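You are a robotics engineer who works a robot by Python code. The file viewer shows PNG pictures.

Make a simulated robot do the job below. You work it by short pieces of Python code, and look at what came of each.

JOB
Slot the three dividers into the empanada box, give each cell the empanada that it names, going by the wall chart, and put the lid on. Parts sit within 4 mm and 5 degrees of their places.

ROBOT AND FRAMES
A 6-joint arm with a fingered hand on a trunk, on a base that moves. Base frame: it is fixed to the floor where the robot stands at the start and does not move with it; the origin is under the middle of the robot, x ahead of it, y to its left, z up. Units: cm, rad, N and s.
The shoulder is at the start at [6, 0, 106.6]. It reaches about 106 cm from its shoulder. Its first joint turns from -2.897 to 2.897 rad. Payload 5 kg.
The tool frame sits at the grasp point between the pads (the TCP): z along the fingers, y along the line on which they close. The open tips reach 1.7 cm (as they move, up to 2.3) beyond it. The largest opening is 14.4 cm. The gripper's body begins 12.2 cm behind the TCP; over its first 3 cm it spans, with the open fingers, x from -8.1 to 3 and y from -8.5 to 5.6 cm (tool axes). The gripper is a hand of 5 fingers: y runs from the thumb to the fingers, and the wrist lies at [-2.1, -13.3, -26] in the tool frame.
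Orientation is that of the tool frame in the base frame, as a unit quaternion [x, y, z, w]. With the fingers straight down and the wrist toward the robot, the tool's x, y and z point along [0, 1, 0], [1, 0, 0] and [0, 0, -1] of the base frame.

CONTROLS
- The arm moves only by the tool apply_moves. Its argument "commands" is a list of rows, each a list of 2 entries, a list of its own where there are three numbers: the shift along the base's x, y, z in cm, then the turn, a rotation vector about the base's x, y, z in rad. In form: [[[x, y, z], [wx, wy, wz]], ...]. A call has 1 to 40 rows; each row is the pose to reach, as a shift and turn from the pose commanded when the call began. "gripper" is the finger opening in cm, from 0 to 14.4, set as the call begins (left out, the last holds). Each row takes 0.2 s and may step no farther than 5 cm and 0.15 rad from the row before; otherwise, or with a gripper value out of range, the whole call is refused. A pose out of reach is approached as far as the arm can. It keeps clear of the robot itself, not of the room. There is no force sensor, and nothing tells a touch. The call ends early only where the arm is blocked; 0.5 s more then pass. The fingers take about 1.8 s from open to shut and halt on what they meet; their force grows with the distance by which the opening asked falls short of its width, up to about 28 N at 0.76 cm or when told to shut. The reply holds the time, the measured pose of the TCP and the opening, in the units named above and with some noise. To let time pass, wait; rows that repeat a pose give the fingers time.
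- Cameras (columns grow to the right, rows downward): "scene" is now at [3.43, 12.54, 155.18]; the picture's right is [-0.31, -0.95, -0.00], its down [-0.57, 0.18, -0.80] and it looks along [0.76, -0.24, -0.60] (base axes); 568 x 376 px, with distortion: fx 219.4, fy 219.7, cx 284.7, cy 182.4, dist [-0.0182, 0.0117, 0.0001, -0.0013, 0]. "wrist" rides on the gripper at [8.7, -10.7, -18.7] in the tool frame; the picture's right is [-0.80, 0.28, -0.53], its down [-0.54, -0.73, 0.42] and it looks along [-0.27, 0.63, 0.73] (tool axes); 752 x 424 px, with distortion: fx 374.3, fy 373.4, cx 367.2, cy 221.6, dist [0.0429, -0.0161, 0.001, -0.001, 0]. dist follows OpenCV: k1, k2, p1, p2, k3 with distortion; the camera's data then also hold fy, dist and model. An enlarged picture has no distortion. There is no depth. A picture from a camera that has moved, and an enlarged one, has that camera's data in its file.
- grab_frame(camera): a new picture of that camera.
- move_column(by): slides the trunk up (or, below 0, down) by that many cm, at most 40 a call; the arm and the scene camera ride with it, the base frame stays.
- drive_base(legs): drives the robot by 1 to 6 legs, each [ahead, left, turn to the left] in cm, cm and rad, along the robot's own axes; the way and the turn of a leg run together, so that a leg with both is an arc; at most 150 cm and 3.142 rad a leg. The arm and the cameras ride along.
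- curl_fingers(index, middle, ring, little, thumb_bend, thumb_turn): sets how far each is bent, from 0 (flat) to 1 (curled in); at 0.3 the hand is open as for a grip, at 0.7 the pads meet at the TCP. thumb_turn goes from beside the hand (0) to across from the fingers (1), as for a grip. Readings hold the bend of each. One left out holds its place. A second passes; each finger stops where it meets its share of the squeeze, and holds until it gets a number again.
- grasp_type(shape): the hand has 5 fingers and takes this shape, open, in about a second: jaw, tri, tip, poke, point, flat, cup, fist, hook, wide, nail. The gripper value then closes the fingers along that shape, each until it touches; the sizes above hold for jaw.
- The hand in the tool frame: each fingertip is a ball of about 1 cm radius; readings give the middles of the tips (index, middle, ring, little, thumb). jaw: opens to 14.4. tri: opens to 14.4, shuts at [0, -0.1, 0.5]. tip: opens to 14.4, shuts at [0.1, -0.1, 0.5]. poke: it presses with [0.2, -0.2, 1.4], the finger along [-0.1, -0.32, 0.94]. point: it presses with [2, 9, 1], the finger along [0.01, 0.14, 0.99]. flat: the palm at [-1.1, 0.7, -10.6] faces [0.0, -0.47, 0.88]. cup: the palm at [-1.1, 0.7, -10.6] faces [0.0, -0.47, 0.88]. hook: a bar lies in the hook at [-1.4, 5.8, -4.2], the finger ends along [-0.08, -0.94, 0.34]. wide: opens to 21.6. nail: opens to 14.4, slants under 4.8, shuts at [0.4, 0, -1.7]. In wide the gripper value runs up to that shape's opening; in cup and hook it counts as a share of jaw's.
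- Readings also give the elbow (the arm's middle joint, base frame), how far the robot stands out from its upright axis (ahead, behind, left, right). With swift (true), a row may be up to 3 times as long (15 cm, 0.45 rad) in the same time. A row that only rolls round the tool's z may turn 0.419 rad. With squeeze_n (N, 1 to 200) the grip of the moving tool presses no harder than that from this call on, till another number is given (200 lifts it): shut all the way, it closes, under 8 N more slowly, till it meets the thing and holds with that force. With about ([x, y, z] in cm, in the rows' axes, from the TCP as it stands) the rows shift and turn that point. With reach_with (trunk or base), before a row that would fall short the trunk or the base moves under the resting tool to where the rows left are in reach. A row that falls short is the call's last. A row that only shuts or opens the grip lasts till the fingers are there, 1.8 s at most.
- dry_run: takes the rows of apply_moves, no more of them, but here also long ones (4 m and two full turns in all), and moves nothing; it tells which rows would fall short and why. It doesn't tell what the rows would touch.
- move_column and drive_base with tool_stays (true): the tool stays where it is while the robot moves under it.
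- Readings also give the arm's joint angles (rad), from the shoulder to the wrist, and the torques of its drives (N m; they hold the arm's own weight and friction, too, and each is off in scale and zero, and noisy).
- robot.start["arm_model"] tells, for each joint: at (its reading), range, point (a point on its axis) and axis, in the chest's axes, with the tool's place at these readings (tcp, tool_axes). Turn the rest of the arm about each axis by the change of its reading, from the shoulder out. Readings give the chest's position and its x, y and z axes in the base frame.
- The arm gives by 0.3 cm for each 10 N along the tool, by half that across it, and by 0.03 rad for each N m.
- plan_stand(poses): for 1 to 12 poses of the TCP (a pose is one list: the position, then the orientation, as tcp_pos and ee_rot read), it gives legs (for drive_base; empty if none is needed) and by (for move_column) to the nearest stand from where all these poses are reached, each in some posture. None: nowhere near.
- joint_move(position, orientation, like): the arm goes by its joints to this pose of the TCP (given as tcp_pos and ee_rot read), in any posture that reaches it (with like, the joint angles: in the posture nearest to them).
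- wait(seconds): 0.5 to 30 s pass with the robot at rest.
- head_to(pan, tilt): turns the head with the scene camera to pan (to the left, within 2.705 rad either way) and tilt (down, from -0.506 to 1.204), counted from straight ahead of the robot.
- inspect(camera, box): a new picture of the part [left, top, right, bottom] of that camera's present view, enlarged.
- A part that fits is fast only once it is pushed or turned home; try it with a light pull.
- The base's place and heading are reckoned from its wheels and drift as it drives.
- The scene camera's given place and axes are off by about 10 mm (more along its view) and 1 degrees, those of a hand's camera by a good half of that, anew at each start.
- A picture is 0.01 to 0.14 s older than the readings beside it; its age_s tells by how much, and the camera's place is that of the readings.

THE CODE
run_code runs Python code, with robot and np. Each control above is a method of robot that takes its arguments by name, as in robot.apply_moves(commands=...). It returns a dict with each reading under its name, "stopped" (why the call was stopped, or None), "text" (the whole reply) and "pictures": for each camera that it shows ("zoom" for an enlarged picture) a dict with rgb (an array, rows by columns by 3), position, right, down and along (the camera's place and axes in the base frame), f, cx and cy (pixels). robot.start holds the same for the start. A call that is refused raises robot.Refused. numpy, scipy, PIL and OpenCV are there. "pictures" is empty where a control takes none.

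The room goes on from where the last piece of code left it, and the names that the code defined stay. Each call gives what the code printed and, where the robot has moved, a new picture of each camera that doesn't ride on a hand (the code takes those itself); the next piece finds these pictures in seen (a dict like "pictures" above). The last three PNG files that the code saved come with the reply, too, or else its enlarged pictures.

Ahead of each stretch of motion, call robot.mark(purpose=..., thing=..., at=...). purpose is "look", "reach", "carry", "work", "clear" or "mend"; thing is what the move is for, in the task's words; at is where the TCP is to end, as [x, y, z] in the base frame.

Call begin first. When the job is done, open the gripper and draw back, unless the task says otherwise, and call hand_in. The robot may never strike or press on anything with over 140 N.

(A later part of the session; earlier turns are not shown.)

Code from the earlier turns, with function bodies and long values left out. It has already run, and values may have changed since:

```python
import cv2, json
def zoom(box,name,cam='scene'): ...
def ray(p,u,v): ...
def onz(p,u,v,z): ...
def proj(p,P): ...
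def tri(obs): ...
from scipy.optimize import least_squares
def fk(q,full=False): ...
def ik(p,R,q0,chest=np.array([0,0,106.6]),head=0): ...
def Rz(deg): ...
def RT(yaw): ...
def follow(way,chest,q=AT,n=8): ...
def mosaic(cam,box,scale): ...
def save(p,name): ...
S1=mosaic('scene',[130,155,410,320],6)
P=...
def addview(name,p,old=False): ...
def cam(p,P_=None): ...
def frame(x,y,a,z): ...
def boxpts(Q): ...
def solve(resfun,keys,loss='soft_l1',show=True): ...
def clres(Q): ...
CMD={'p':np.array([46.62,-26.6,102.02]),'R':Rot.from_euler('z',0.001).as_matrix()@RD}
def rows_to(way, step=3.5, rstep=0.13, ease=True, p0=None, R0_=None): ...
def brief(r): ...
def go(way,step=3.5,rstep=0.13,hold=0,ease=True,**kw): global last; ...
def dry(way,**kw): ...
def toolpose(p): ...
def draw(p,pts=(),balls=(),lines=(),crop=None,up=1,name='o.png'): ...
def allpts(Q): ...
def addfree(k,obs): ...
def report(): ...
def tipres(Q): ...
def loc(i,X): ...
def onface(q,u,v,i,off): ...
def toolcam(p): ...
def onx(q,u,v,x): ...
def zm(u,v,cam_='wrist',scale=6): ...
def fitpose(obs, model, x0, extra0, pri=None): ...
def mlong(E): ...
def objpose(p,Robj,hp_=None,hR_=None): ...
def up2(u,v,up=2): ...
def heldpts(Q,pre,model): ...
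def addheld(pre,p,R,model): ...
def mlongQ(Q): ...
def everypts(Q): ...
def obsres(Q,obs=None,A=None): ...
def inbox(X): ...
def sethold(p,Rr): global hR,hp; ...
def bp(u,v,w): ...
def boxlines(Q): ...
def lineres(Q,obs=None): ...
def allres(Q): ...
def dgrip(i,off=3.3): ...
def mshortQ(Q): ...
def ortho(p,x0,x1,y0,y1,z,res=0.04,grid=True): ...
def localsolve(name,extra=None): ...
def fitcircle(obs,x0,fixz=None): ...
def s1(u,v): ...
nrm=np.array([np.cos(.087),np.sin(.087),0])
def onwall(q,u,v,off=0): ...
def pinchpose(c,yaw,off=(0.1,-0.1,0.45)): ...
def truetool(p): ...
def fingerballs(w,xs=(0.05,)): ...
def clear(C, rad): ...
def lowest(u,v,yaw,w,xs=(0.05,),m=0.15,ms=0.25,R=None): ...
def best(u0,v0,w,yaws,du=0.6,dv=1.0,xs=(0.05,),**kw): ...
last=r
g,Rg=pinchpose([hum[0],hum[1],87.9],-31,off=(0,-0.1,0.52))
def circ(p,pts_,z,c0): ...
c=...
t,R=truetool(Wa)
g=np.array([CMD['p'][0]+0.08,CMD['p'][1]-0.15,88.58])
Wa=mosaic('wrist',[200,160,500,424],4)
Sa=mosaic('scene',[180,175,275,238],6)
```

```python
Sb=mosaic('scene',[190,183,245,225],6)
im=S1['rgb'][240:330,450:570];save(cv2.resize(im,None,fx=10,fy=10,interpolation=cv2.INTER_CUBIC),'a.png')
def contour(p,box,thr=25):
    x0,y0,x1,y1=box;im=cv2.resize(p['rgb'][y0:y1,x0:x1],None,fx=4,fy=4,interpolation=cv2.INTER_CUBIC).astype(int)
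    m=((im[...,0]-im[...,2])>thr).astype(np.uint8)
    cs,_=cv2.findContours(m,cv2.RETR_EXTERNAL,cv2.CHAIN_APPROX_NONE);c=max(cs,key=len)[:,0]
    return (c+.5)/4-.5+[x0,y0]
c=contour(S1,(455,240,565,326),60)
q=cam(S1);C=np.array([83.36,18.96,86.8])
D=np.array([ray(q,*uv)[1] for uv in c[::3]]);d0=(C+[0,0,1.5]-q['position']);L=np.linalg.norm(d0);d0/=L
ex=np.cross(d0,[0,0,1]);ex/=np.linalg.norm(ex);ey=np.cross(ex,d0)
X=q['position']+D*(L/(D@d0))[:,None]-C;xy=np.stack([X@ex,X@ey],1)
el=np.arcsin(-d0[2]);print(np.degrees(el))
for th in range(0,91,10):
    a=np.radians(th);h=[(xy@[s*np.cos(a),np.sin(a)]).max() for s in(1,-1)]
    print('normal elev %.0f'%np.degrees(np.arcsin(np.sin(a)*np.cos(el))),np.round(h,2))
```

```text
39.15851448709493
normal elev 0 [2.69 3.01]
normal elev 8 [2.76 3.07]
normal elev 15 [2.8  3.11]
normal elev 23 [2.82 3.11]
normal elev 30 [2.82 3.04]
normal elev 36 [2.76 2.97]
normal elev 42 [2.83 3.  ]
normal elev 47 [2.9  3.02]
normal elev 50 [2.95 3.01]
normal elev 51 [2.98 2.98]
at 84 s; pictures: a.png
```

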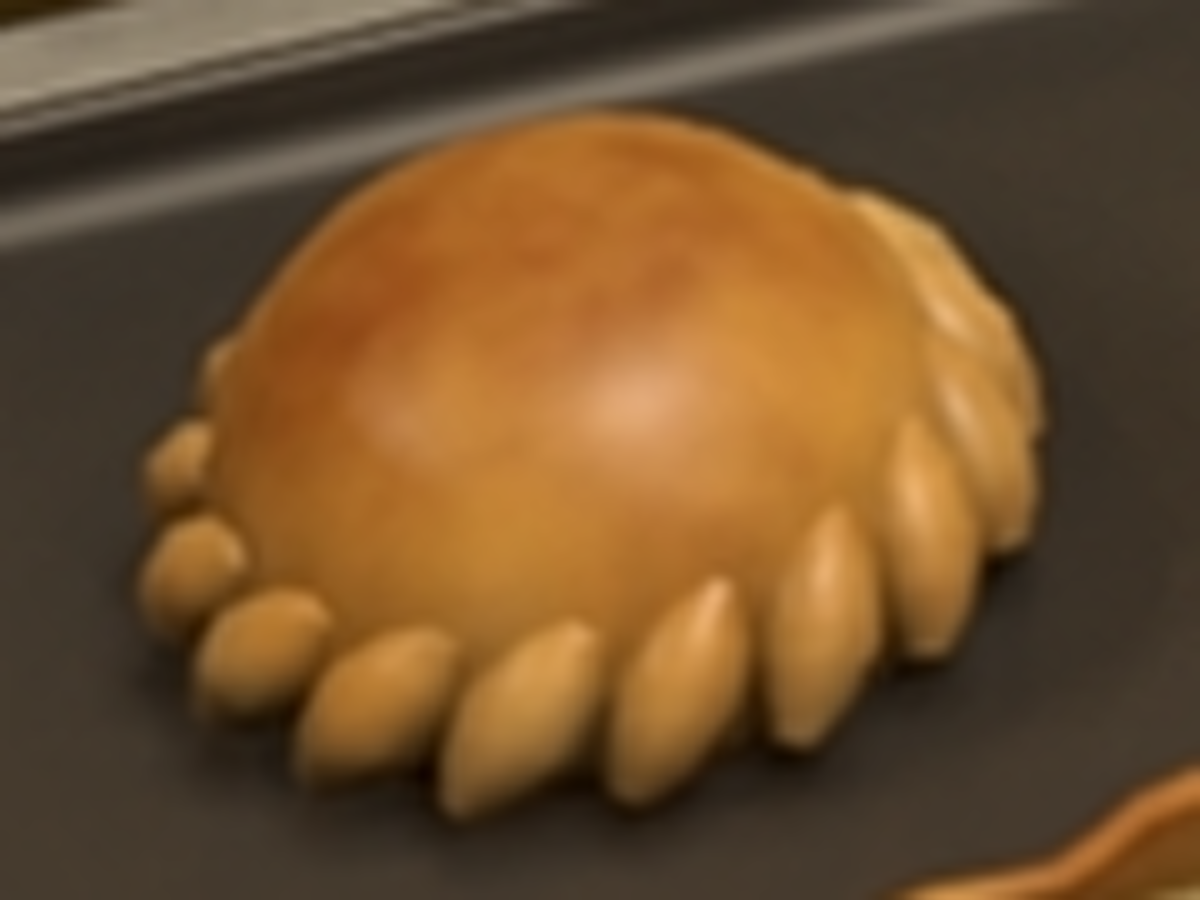

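```python
Zt=zm(345,340);Zs=zm(216,213,'scene')
t,R=truetool(dict(Zt));print(t)
tips=last['fingertips']
a=draw(dict(Zt,rgb=cv2.convertScaleAbs(Zt['rgb'],alpha=2.5)),balls=[(t+R@np.array(tips[i]),1) for i in (0,1,4)],up=2,name='a.png')
b=draw(dict(Zs,rgb=cv2.convertScaleAbs(Zs['rgb'],alpha=2.0)),balls=[(t+R@np.array(tips[i]),1) for i in (0,1,4)],crop=(200,110,380,260),up=6,name='b.png')
Zi=zm(370,265);a=draw(dict(Zi,rgb=cv2.convertScaleAbs(Zi['rgb'],alpha=2.5)),balls=[(t+R@np.array(tips[i]),1) for i in (0,1,4)],up=2,name='c.png')
```

```text
[80.83 16.66 90.04]
at 84 s; pictures: a.png, b.png, c.png
```

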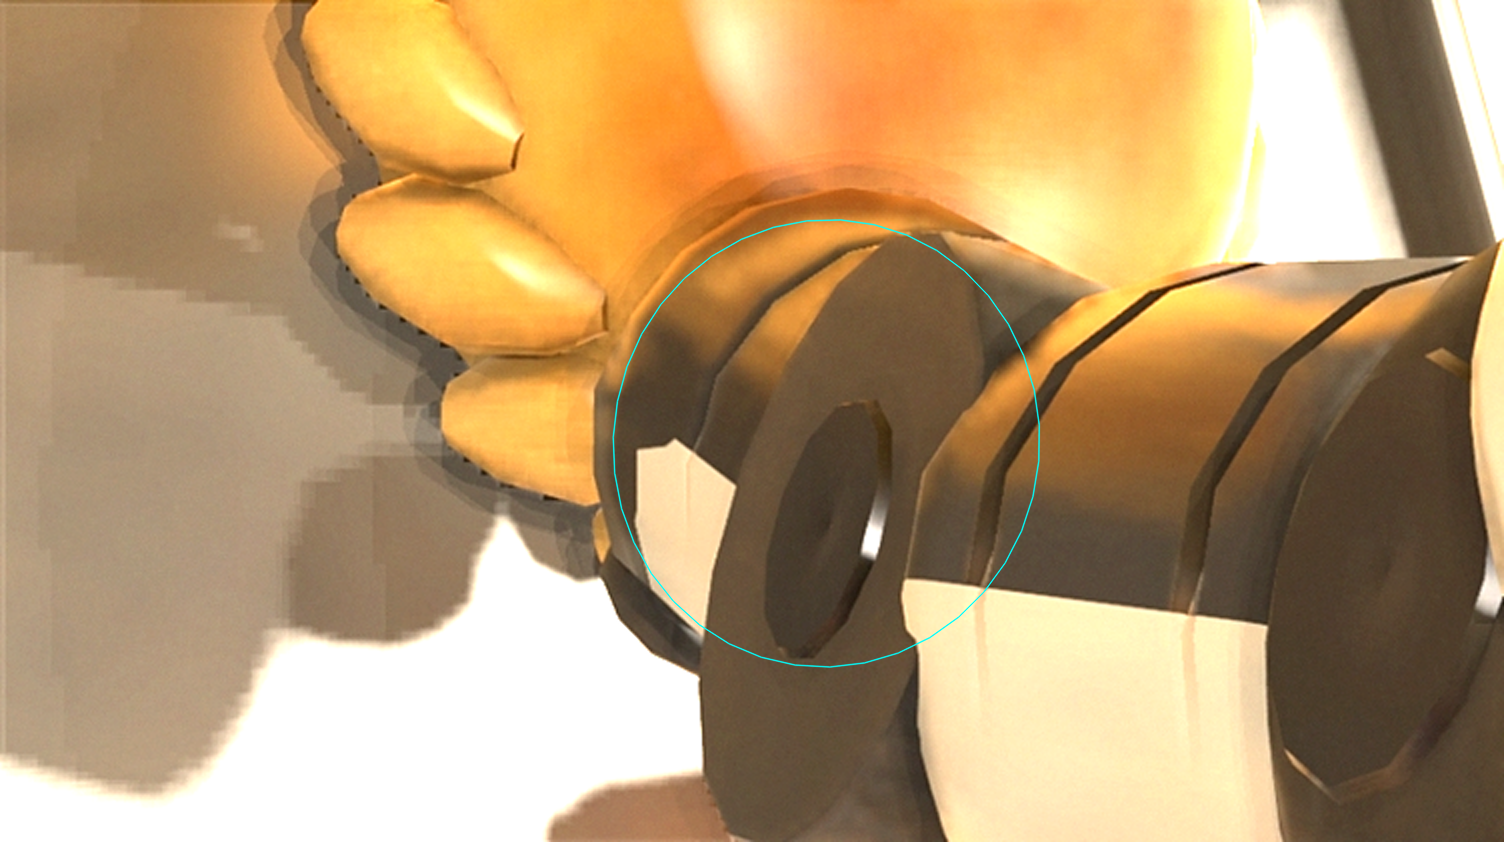

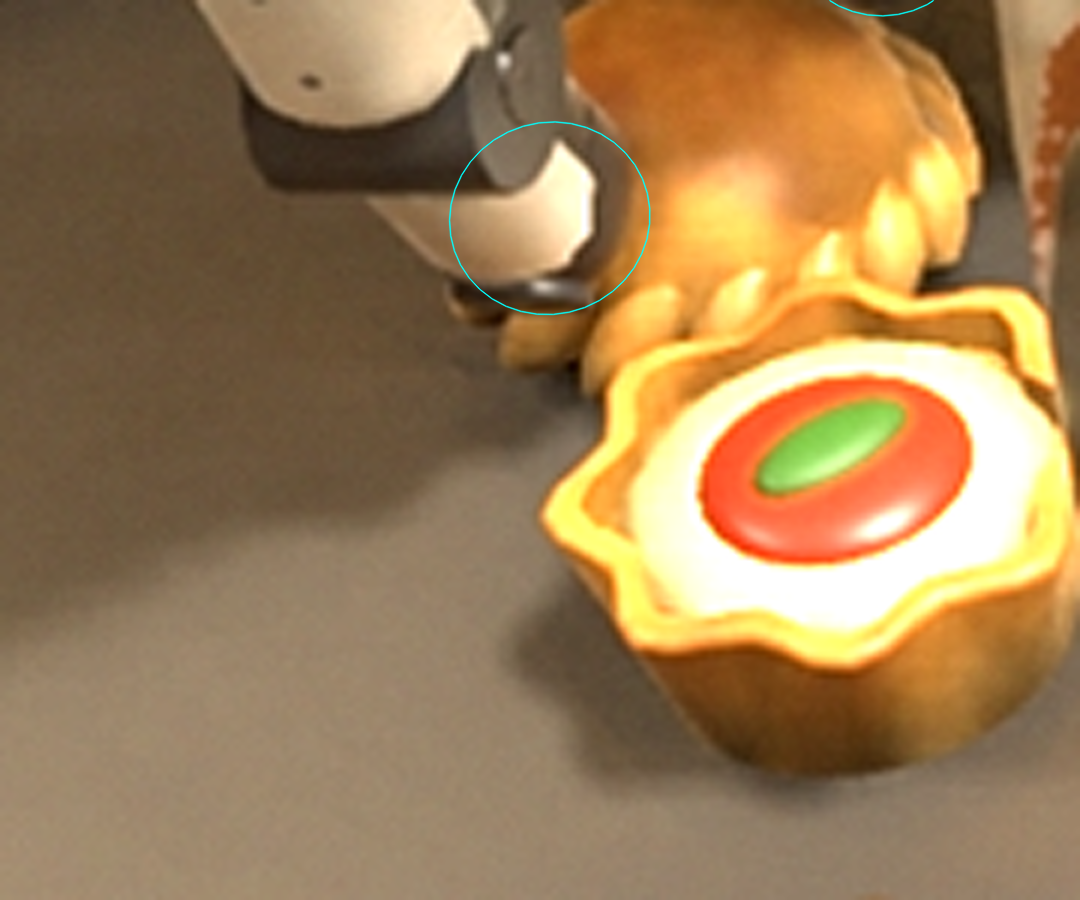

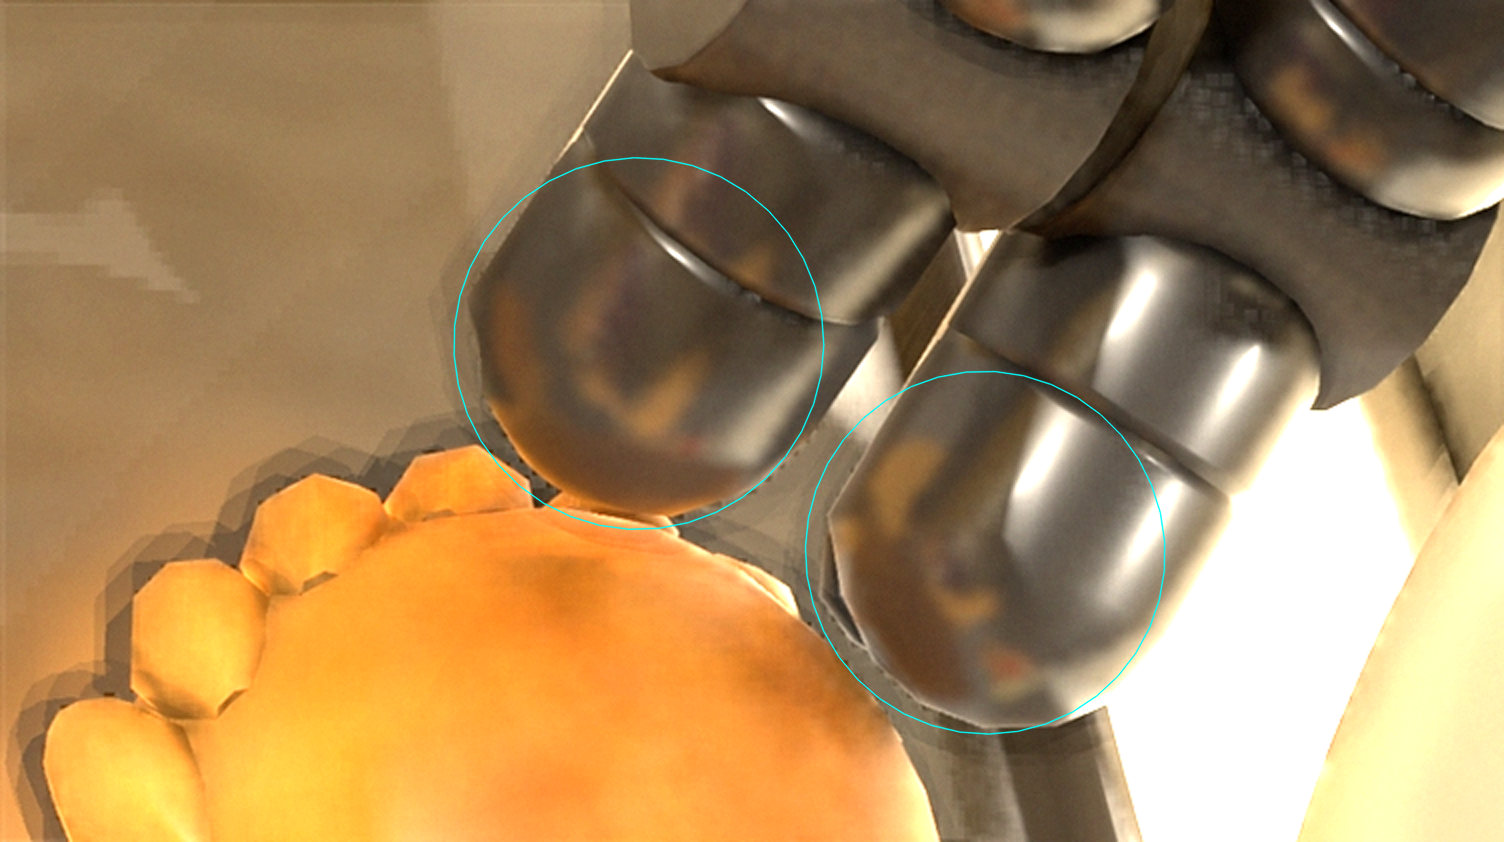

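```python
c=circ(Wa,[(426,597),(437,657),(472,715),(438,532),(467,480),(505,452),(572,429),(745,595),(747,640)],87.35,[81,17,3])
t,R=truetool(Wa);print(t,t-CMD['p'],'in tool',R.T@(np.array([c[0],c[1],87.35])-t))
robot.mark(purpose='mend',thing='humita empanada',at=[80.7,16.7,88.95])
g=np.array([CMD['p'][0]+0.05,CMD['p'][1]-0.08,88.98])
r=go([(g+[0,0,1.0],Rg,0.04),(g,Rg,0.55)],gripper=5.5,ease=False)
r=go([(g,Rg)],gripper=1.5,squeeze_n=16,hold=3)
Wa=mosaic('wrist',[200,160,500,424],4);save(Wa,'a.png')
```

```text
circ [80.8  16.3   3.02] 0.07
[80.83 16.66 90.04] [ 0.18 -0.04 -0.04] in tool [-0.31  0.16  2.7 ]
t 85.7 stop None tcp [80.61, 16.61, 88.75] cmd [80.7  16.62 88.98] rot err [-0.003, 0.001, -0.001] w 5.42 
  q [-0.391, 0.401, 0.0, 1.58, -0.962, 1.018, 1.042] tau [0.35, -29.74, 1.15, -16.93, -1.61, -1.13, 0.28] chest [9.87, 0.19, 96.61] 
  tips [[1.16, 3.77, 0.59], [-1.14, 3.73, 0.54], [-3.49, -0.99, -7.89], [-5.23, -1.26, -8.83], [-0.02, -3.91, 0.42]] bend [0.54, 0.55, 0.95, 0.96, 0.55, 1.0]
t 87.0 stop None tcp [80.68, 16.59, 89.08] cmd [80.7  16.62 88.98] rot err [-0.002, -0.001, -0.001] w 3.55 
  q [-0.391, 0.4, 0.0, 1.578, -0.962, 1.018, 1.038] tau [1.23, -26.45, 1.87, -15.96, -1.31, -0.88, 0.14] chest [9.84, 0.19, 96.61] 
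  tips [[1.25, 2.56, 0.58], [-1.25, 3.02, 0.58], [-3.53, -0.99, -8.42], [-5.1, -0.99, -9.25], [-0.09, -2.93, 0.35]] bend [0.62, 0.59, 0.97, 0.99, 0.6, 1.0]
at 87 s; pictures: scene, a.png
```

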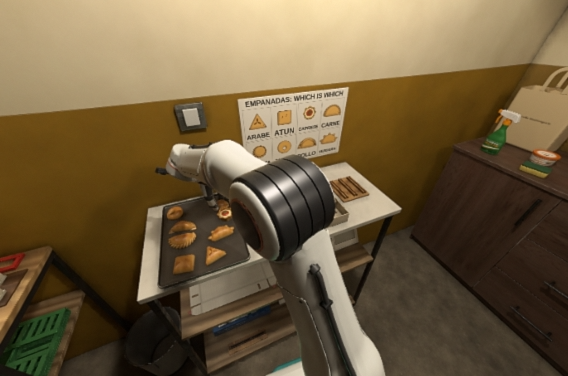

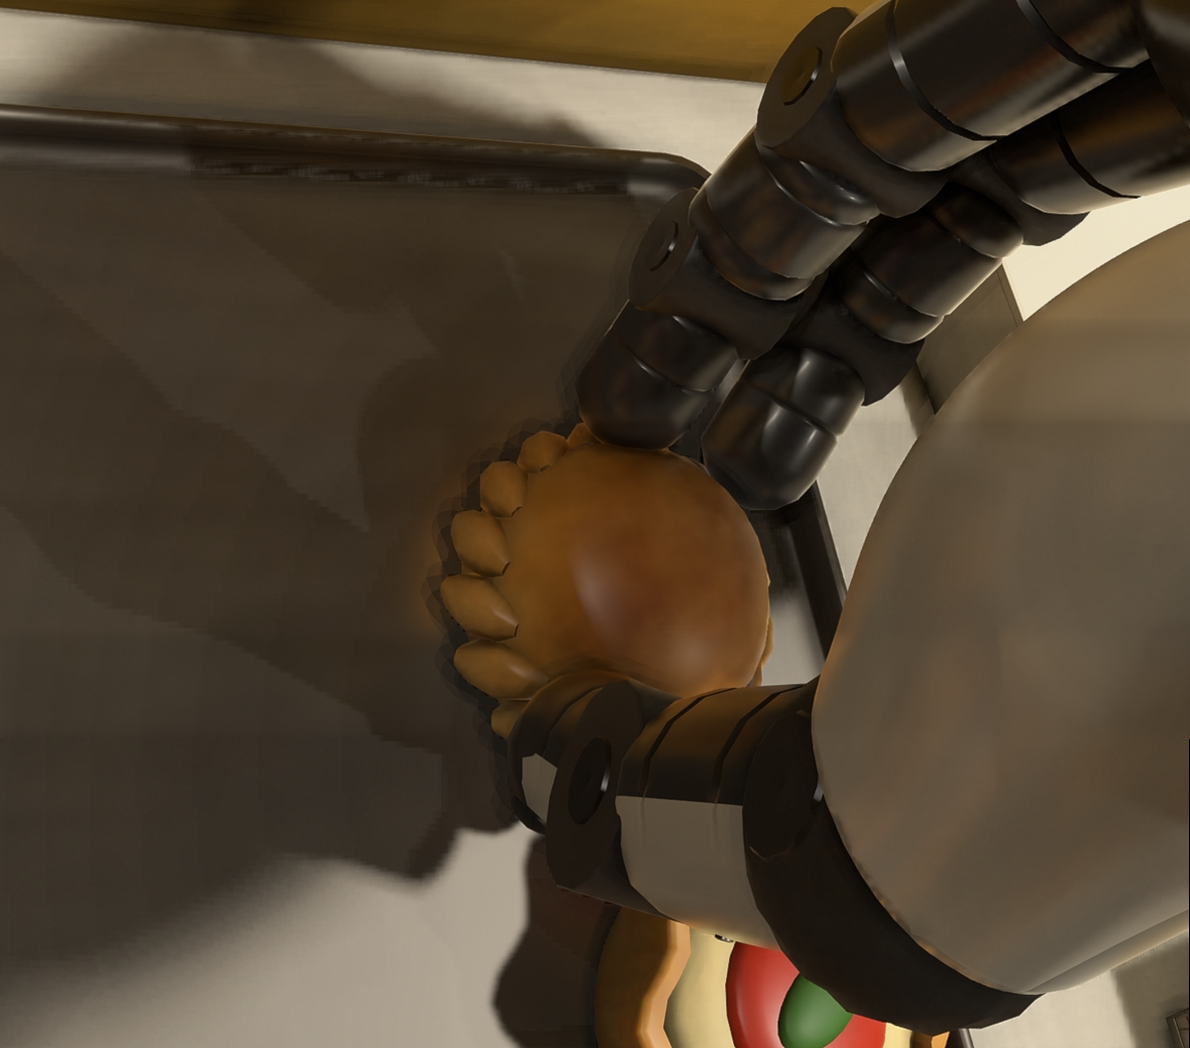

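```python
robot.mark(purpose='carry',thing='humita empanada',at=bp(3.9,10.3,4).tolist())
r=go([(g+[0,0,1.2],Rg,0.6)],ease=False)
Wa=mosaic('wrist',[200,160,500,424],4);save(Wa,'a.png')
Sa=mosaic('scene',[180,175,275,238],6);save(cv2.resize(Sa['rgb'],None,fx=2,fy=2,interpolation=cv2.INTER_CUBIC),'o.png')
```

```text
t 87.9 stop None tcp [80.8, 16.61, 90.21] cmd [80.7  16.62 90.18] rot err [-0.004, -0.0, -0.001] w 2.96 
  q [-0.389, 0.394, 0.0, 1.555, -0.953, 1.045, 1.005] tau [0.47, -27.68, 1.3, -17.42, -1.4, -0.99, 0.22] chest [9.87, 0.19, 96.61] 
  tips [[1.26, 2.24, 0.5], [-1.18, 2.4, 0.46], [-3.58, -0.89, -8.51], [-5.21, -1.06, -9.29], [-0.01, -2.13, 0.27]] bend [0.64, 0.63, 0.98, 0.99, 0.62, 1.0]
at 88 s; pictures: scene, a.png, o.png
```

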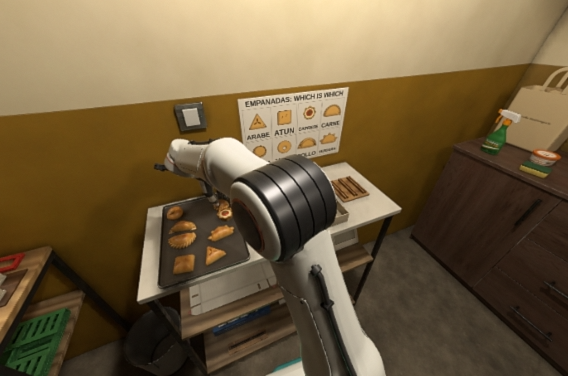

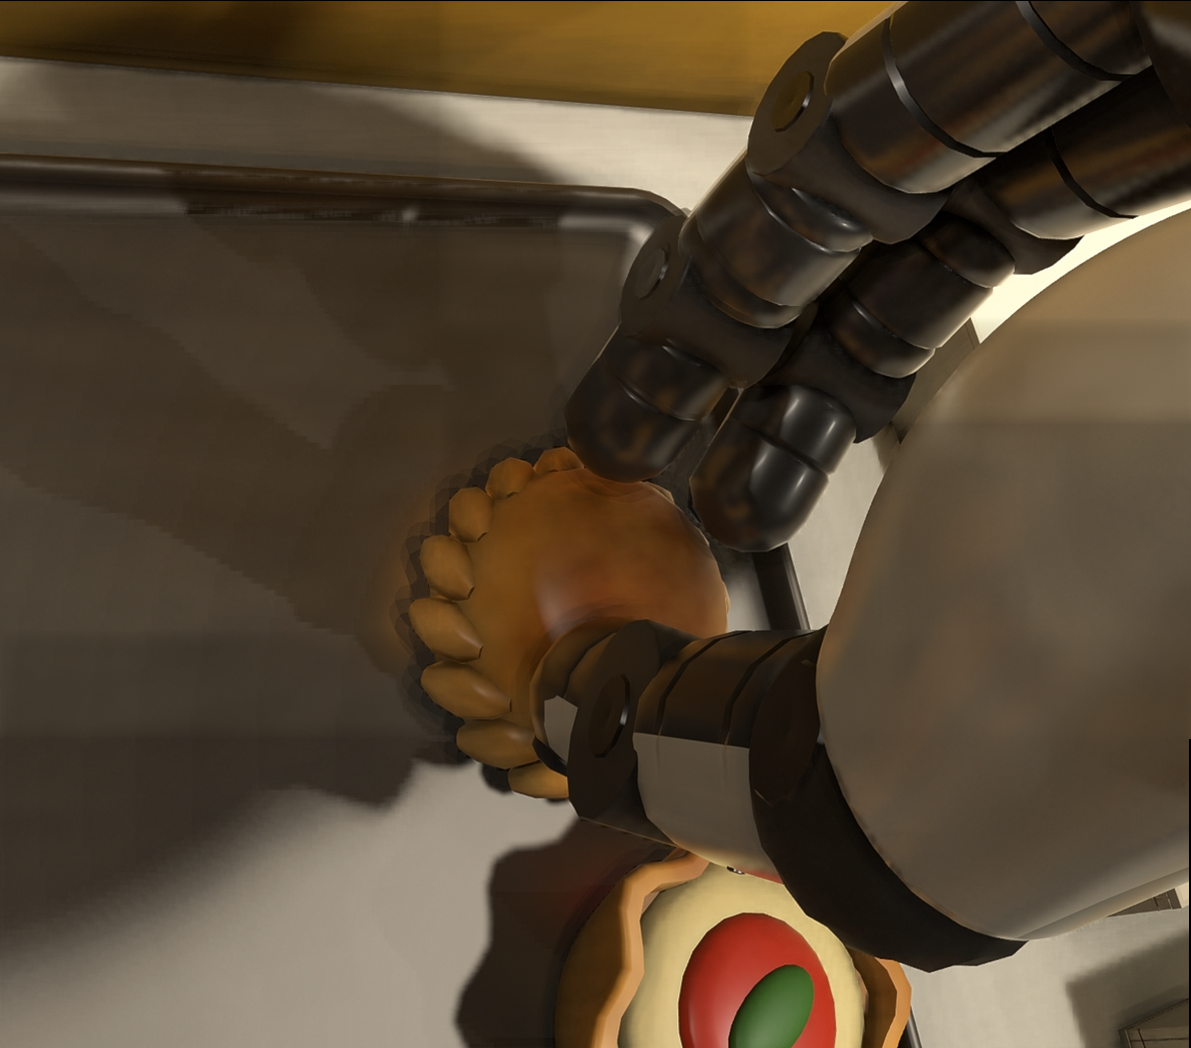

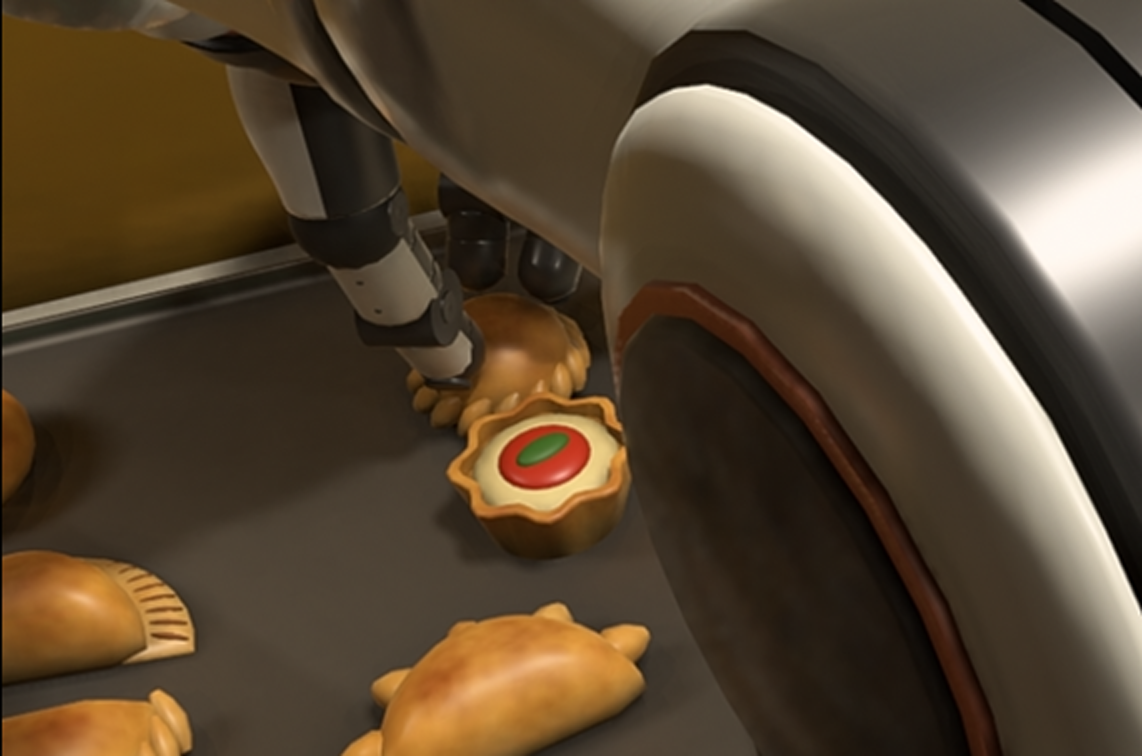

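```python
robot.mark(purpose='mend',thing='humita empanada',at=[80.75,16.35,87.5])
p=CMD['p'].copy()
r=go([(p+[-0.3,0,1.4],RT(-33),1.4),([78.8,16.6,93.2],RT(-38))],gripper=3.5)
r=robot.grasp_type(shape='nail');last=r;brief(r)
Rg=RT(-38)
r=go([([80.4,16.2,91.6],Rg,0.6)],gripper=6.8,hold=1)
W21=mosaic('wrist',[200,100,520,424],4);addview('W21',W21)
t,R=truetool(W21)
draw(dict(W21,rgb=cv2.convertScaleAbs(W21['rgb'],alpha=1.7)),balls=[(t+R@np.array(last['fingertips'][i]),1) for i in (0,4)],name='a.png')
S21=mosaic('scene',[180,175,275,238],6);addview('S21',S21)
draw(dict(S21,rgb=cv2.convertScaleAbs(S21['rgb'],alpha=1.5)),balls=[(t+R@np.array(last['fingertips'][i]),1) for i in (0,4)],up=3,crop=(60,0,400,300),name='o.png');
```

```text
t 89.9 stop None tcp [79.09, 16.68, 93.13] cmd [78.8 16.6 93.2] rot err [0.001, 0.003, -0.001] w 3.27 
  q [-0.419, 0.36, 0.0, 1.529, -1.0, 1.208, 1.044] tau [0.15, -27.55, 1.6, -17.37, -1.78, -1.18, 0.29] chest [9.86, 0.19, 96.61] 
  tips [[1.21, 2.71, 0.59], [-1.2, 2.86, 0.67], [-3.44, -1.01, -7.89], [-5.24, -1.13, -8.82], [-0.01, -2.72, 0.36]] bend [0.6, 0.6, 0.95, 0.96, 0.61, 1.0]
t 90.8 stop None tcp [79.08, 16.7, 93.11] cmd [78.8 16.6 93.2] rot err [0.001, 0.003, -0.001] w 13.34 
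  q [-0.421, 0.36, 0.0, 1.529, -1.002, 1.208, 1.044] tau [0.62, -27.63, 1.44, -17.49, -1.62, -1.11, 0.28] chest [9.86, 0.19, 96.61] 
  tips [[0.04, 8.07, 0.42], [-1.3, -0.55, -6.1], [-3.44, -1.01, -7.89], [-5.24, -1.13, -8.82], [0.04, -8.3, 0.31]] bend [0.31, 0.91, 0.95, 0.96, 0.22, 0.97]
t 92.5 stop None tcp [80.43, 16.4, 91.65] cmd [80.4 16.2 91.6] rot err [-0.001, 0.002, -0.001] w 8.32 
  q [-0.405, 0.401, 0.0, 1.506, -0.997, 1.178, 1.052] tau [0.41, -28.92, 1.48, -16.78, -1.74, -1.09, 0.31] chest [9.86, 0.19, 96.61] 
  tips [[0.04, 4.37, 0.28], [-1.37, -0.48, -6.58], [-3.44, -1.01, -7.89], [-5.24, -1.13, -8.82], [-0.05, -6.12, 0.33]] bend [0.53, 0.93, 0.95, 0.96, 0.42, 0.99]
at 93 s; pictures: scene, a.png, o.png
```

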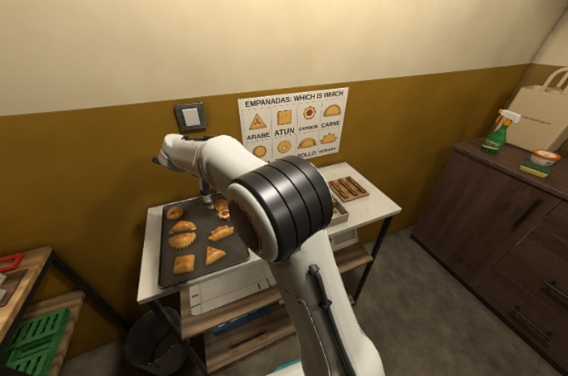

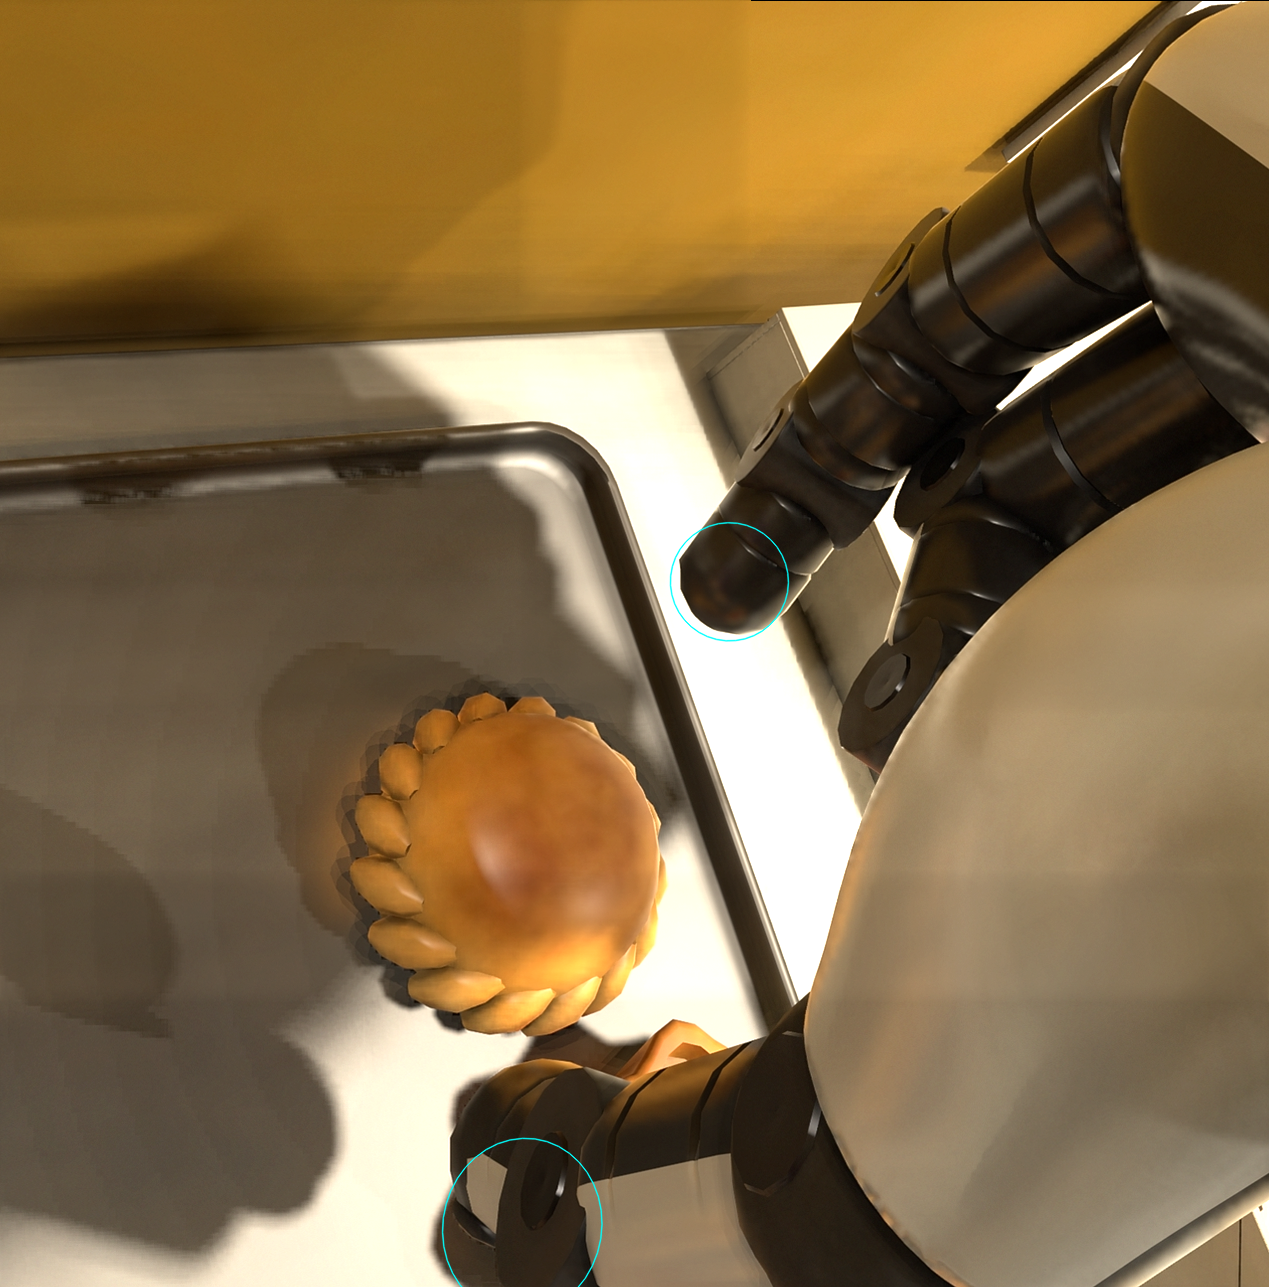

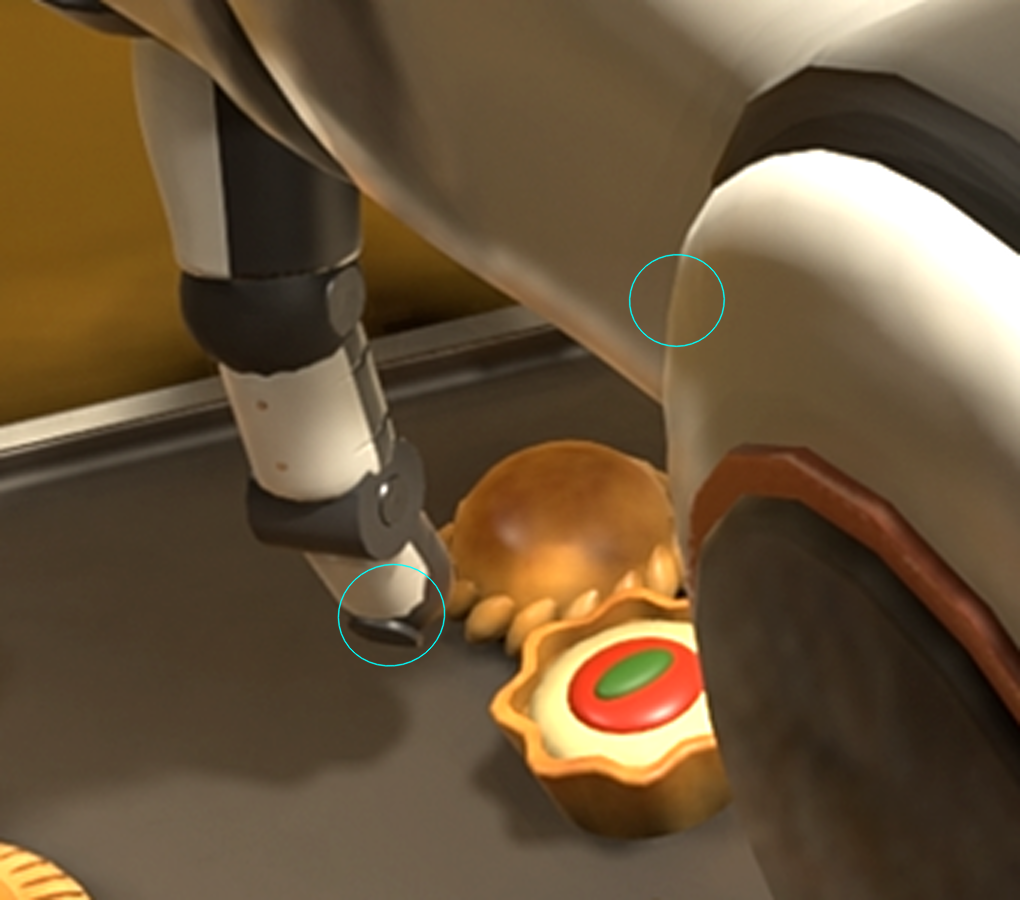

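```python
r=robot.wait(seconds=0.5);last=r;brief(r)
W21=mosaic('wrist',[200,100,520,424],4);addview('W21',W21)
t,R=truetool(W21)
draw(dict(W21,rgb=cv2.convertScaleAbs(W21['rgb'],alpha=1.7)),balls=[(t+R@np.array(last['fingertips'][i]),1) for i in (0,4)],name='a.png')
S21=mosaic('scene',[180,175,275,238],6);addview('S21',S21)
draw(dict(S21,rgb=cv2.convertScaleAbs(S21['rgb'],alpha=1.5)),balls=[(t+R@np.array(last['fingertips'][i]),1) for i in (0,4)],up=3,crop=(60,0,400,300),name='o.png');
```

```text
t 93.3 stop None tcp [80.43, 16.41, 91.66] cmd [80.4 16.2 91.6] rot err [0.001, 0.003, -0.001] w 6.95 
  q [-0.405, 0.401, 0.0, 1.506, -0.997, 1.178, 1.054] tau [0.62, -28.47, 1.37, -17.14, -1.66, -1.03, 0.22] chest [9.86, 0.19, 96.61] 
  tips [[0.04, 4.37, 0.28], [-1.29, -0.44, -6.71], [-3.44, -1.01, -7.89], [-5.24, -1.13, -8.82], [-0.01, -4.56, 0.39]] bend [0.53, 0.93, 0.95, 0.96, 0.52, 1.0]
at 93 s; pictures: scene, a.png, o.png
```

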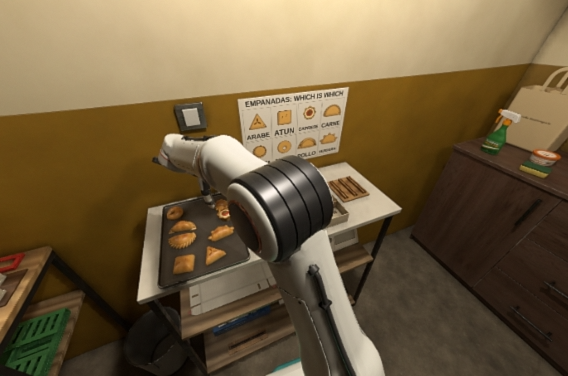

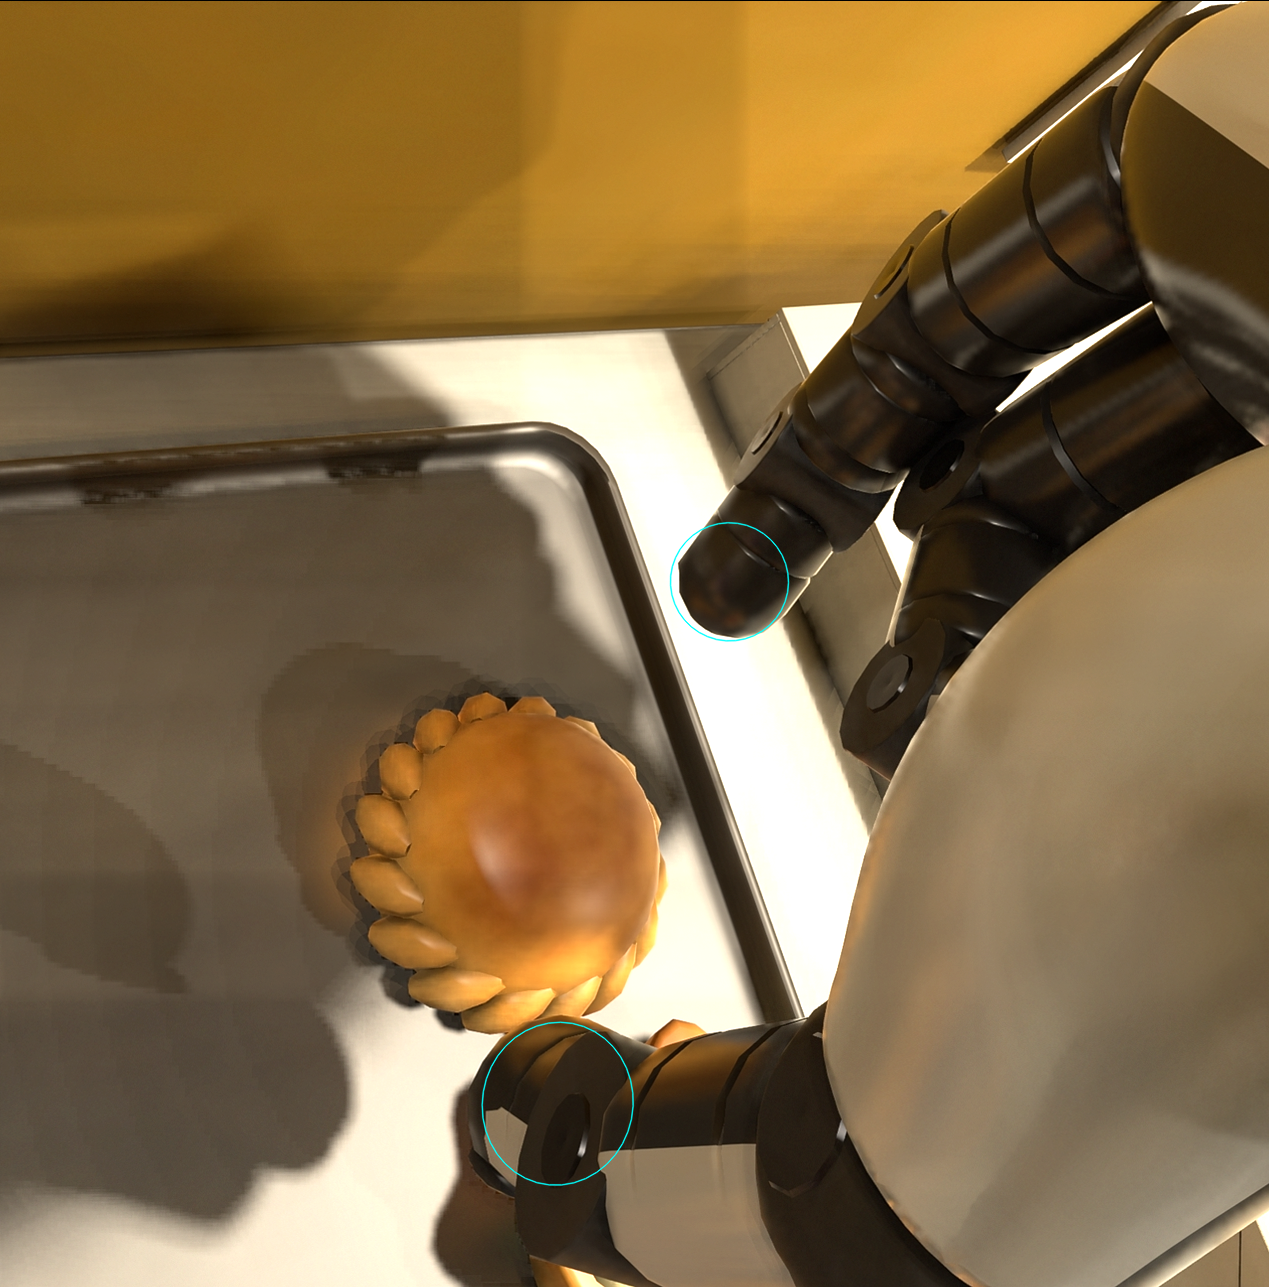

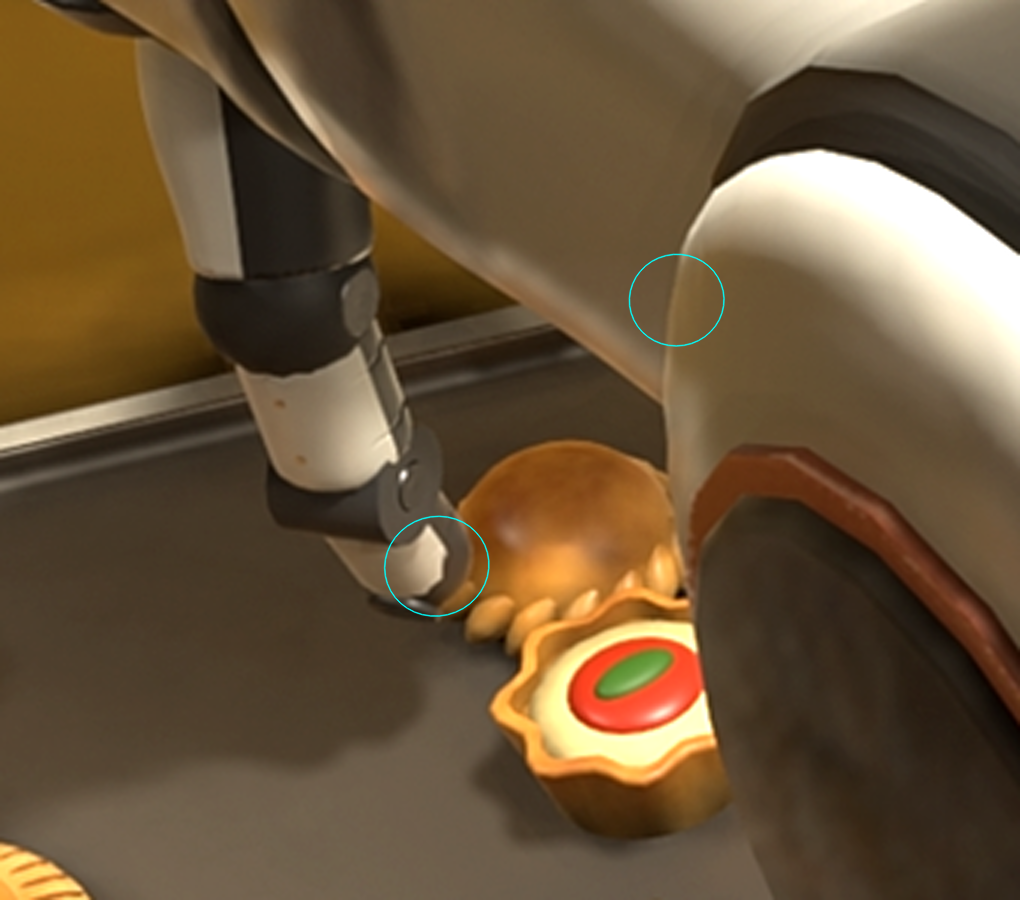

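```python
r=go([(CMD['p'],Rg)],gripper=5.4,hold=3)
def tipview(n=''):
    W=mosaic('wrist',[240,140,490,400],4.5);t,R=truetool(W)
    idx=[i for i in (0,1,2,4) if last['fingertips'][i][2]>-5]
    draw(dict(W,rgb=cv2.convertScaleAbs(W['rgb'],alpha=1.7)),balls=[(t+R@np.array(last['fingertips'][i]),1) for i in idx],name='a.png')
    q=cam(dict(robot.grab_frame(camera='scene')['pictures']['scene'],cam='scene'));u,v=proj(q,t)[0]
    S=zm(u,v,'scene')
    draw(dict(S,rgb=cv2.convertScaleAbs(S['rgb'],alpha=1.5)),balls=[(t+R@np.array(last['fingertips'][i]),1) for i in idx],up=3,crop=(114,40,454,340),name='o.png')
    return W,S
W22,S22=tipview()
```

```text
t 94.9 stop None tcp [80.43, 16.41, 91.66] cmd [80.4 16.2 91.6] rot err [0.001, 0.003, -0.001] w 5.39 
  q [-0.405, 0.401, 0.0, 1.506, -0.997, 1.178, 1.054] tau [1.1, -28.38, 1.37, -16.99, -1.64, -1.09, 0.23] chest [9.86, 0.19, 96.61] 
  tips [[0.06, 3.69, -1.07], [-1.29, -0.44, -6.71], [-3.67, -0.95, -7.83], [-5.16, -1.18, -8.82], [-0.05, -3.82, -1.19]] bend [0.62, 0.93, 0.95, 0.96, 0.48, 1.0]
at 95 s; pictures: scene, a.png, o.png
```

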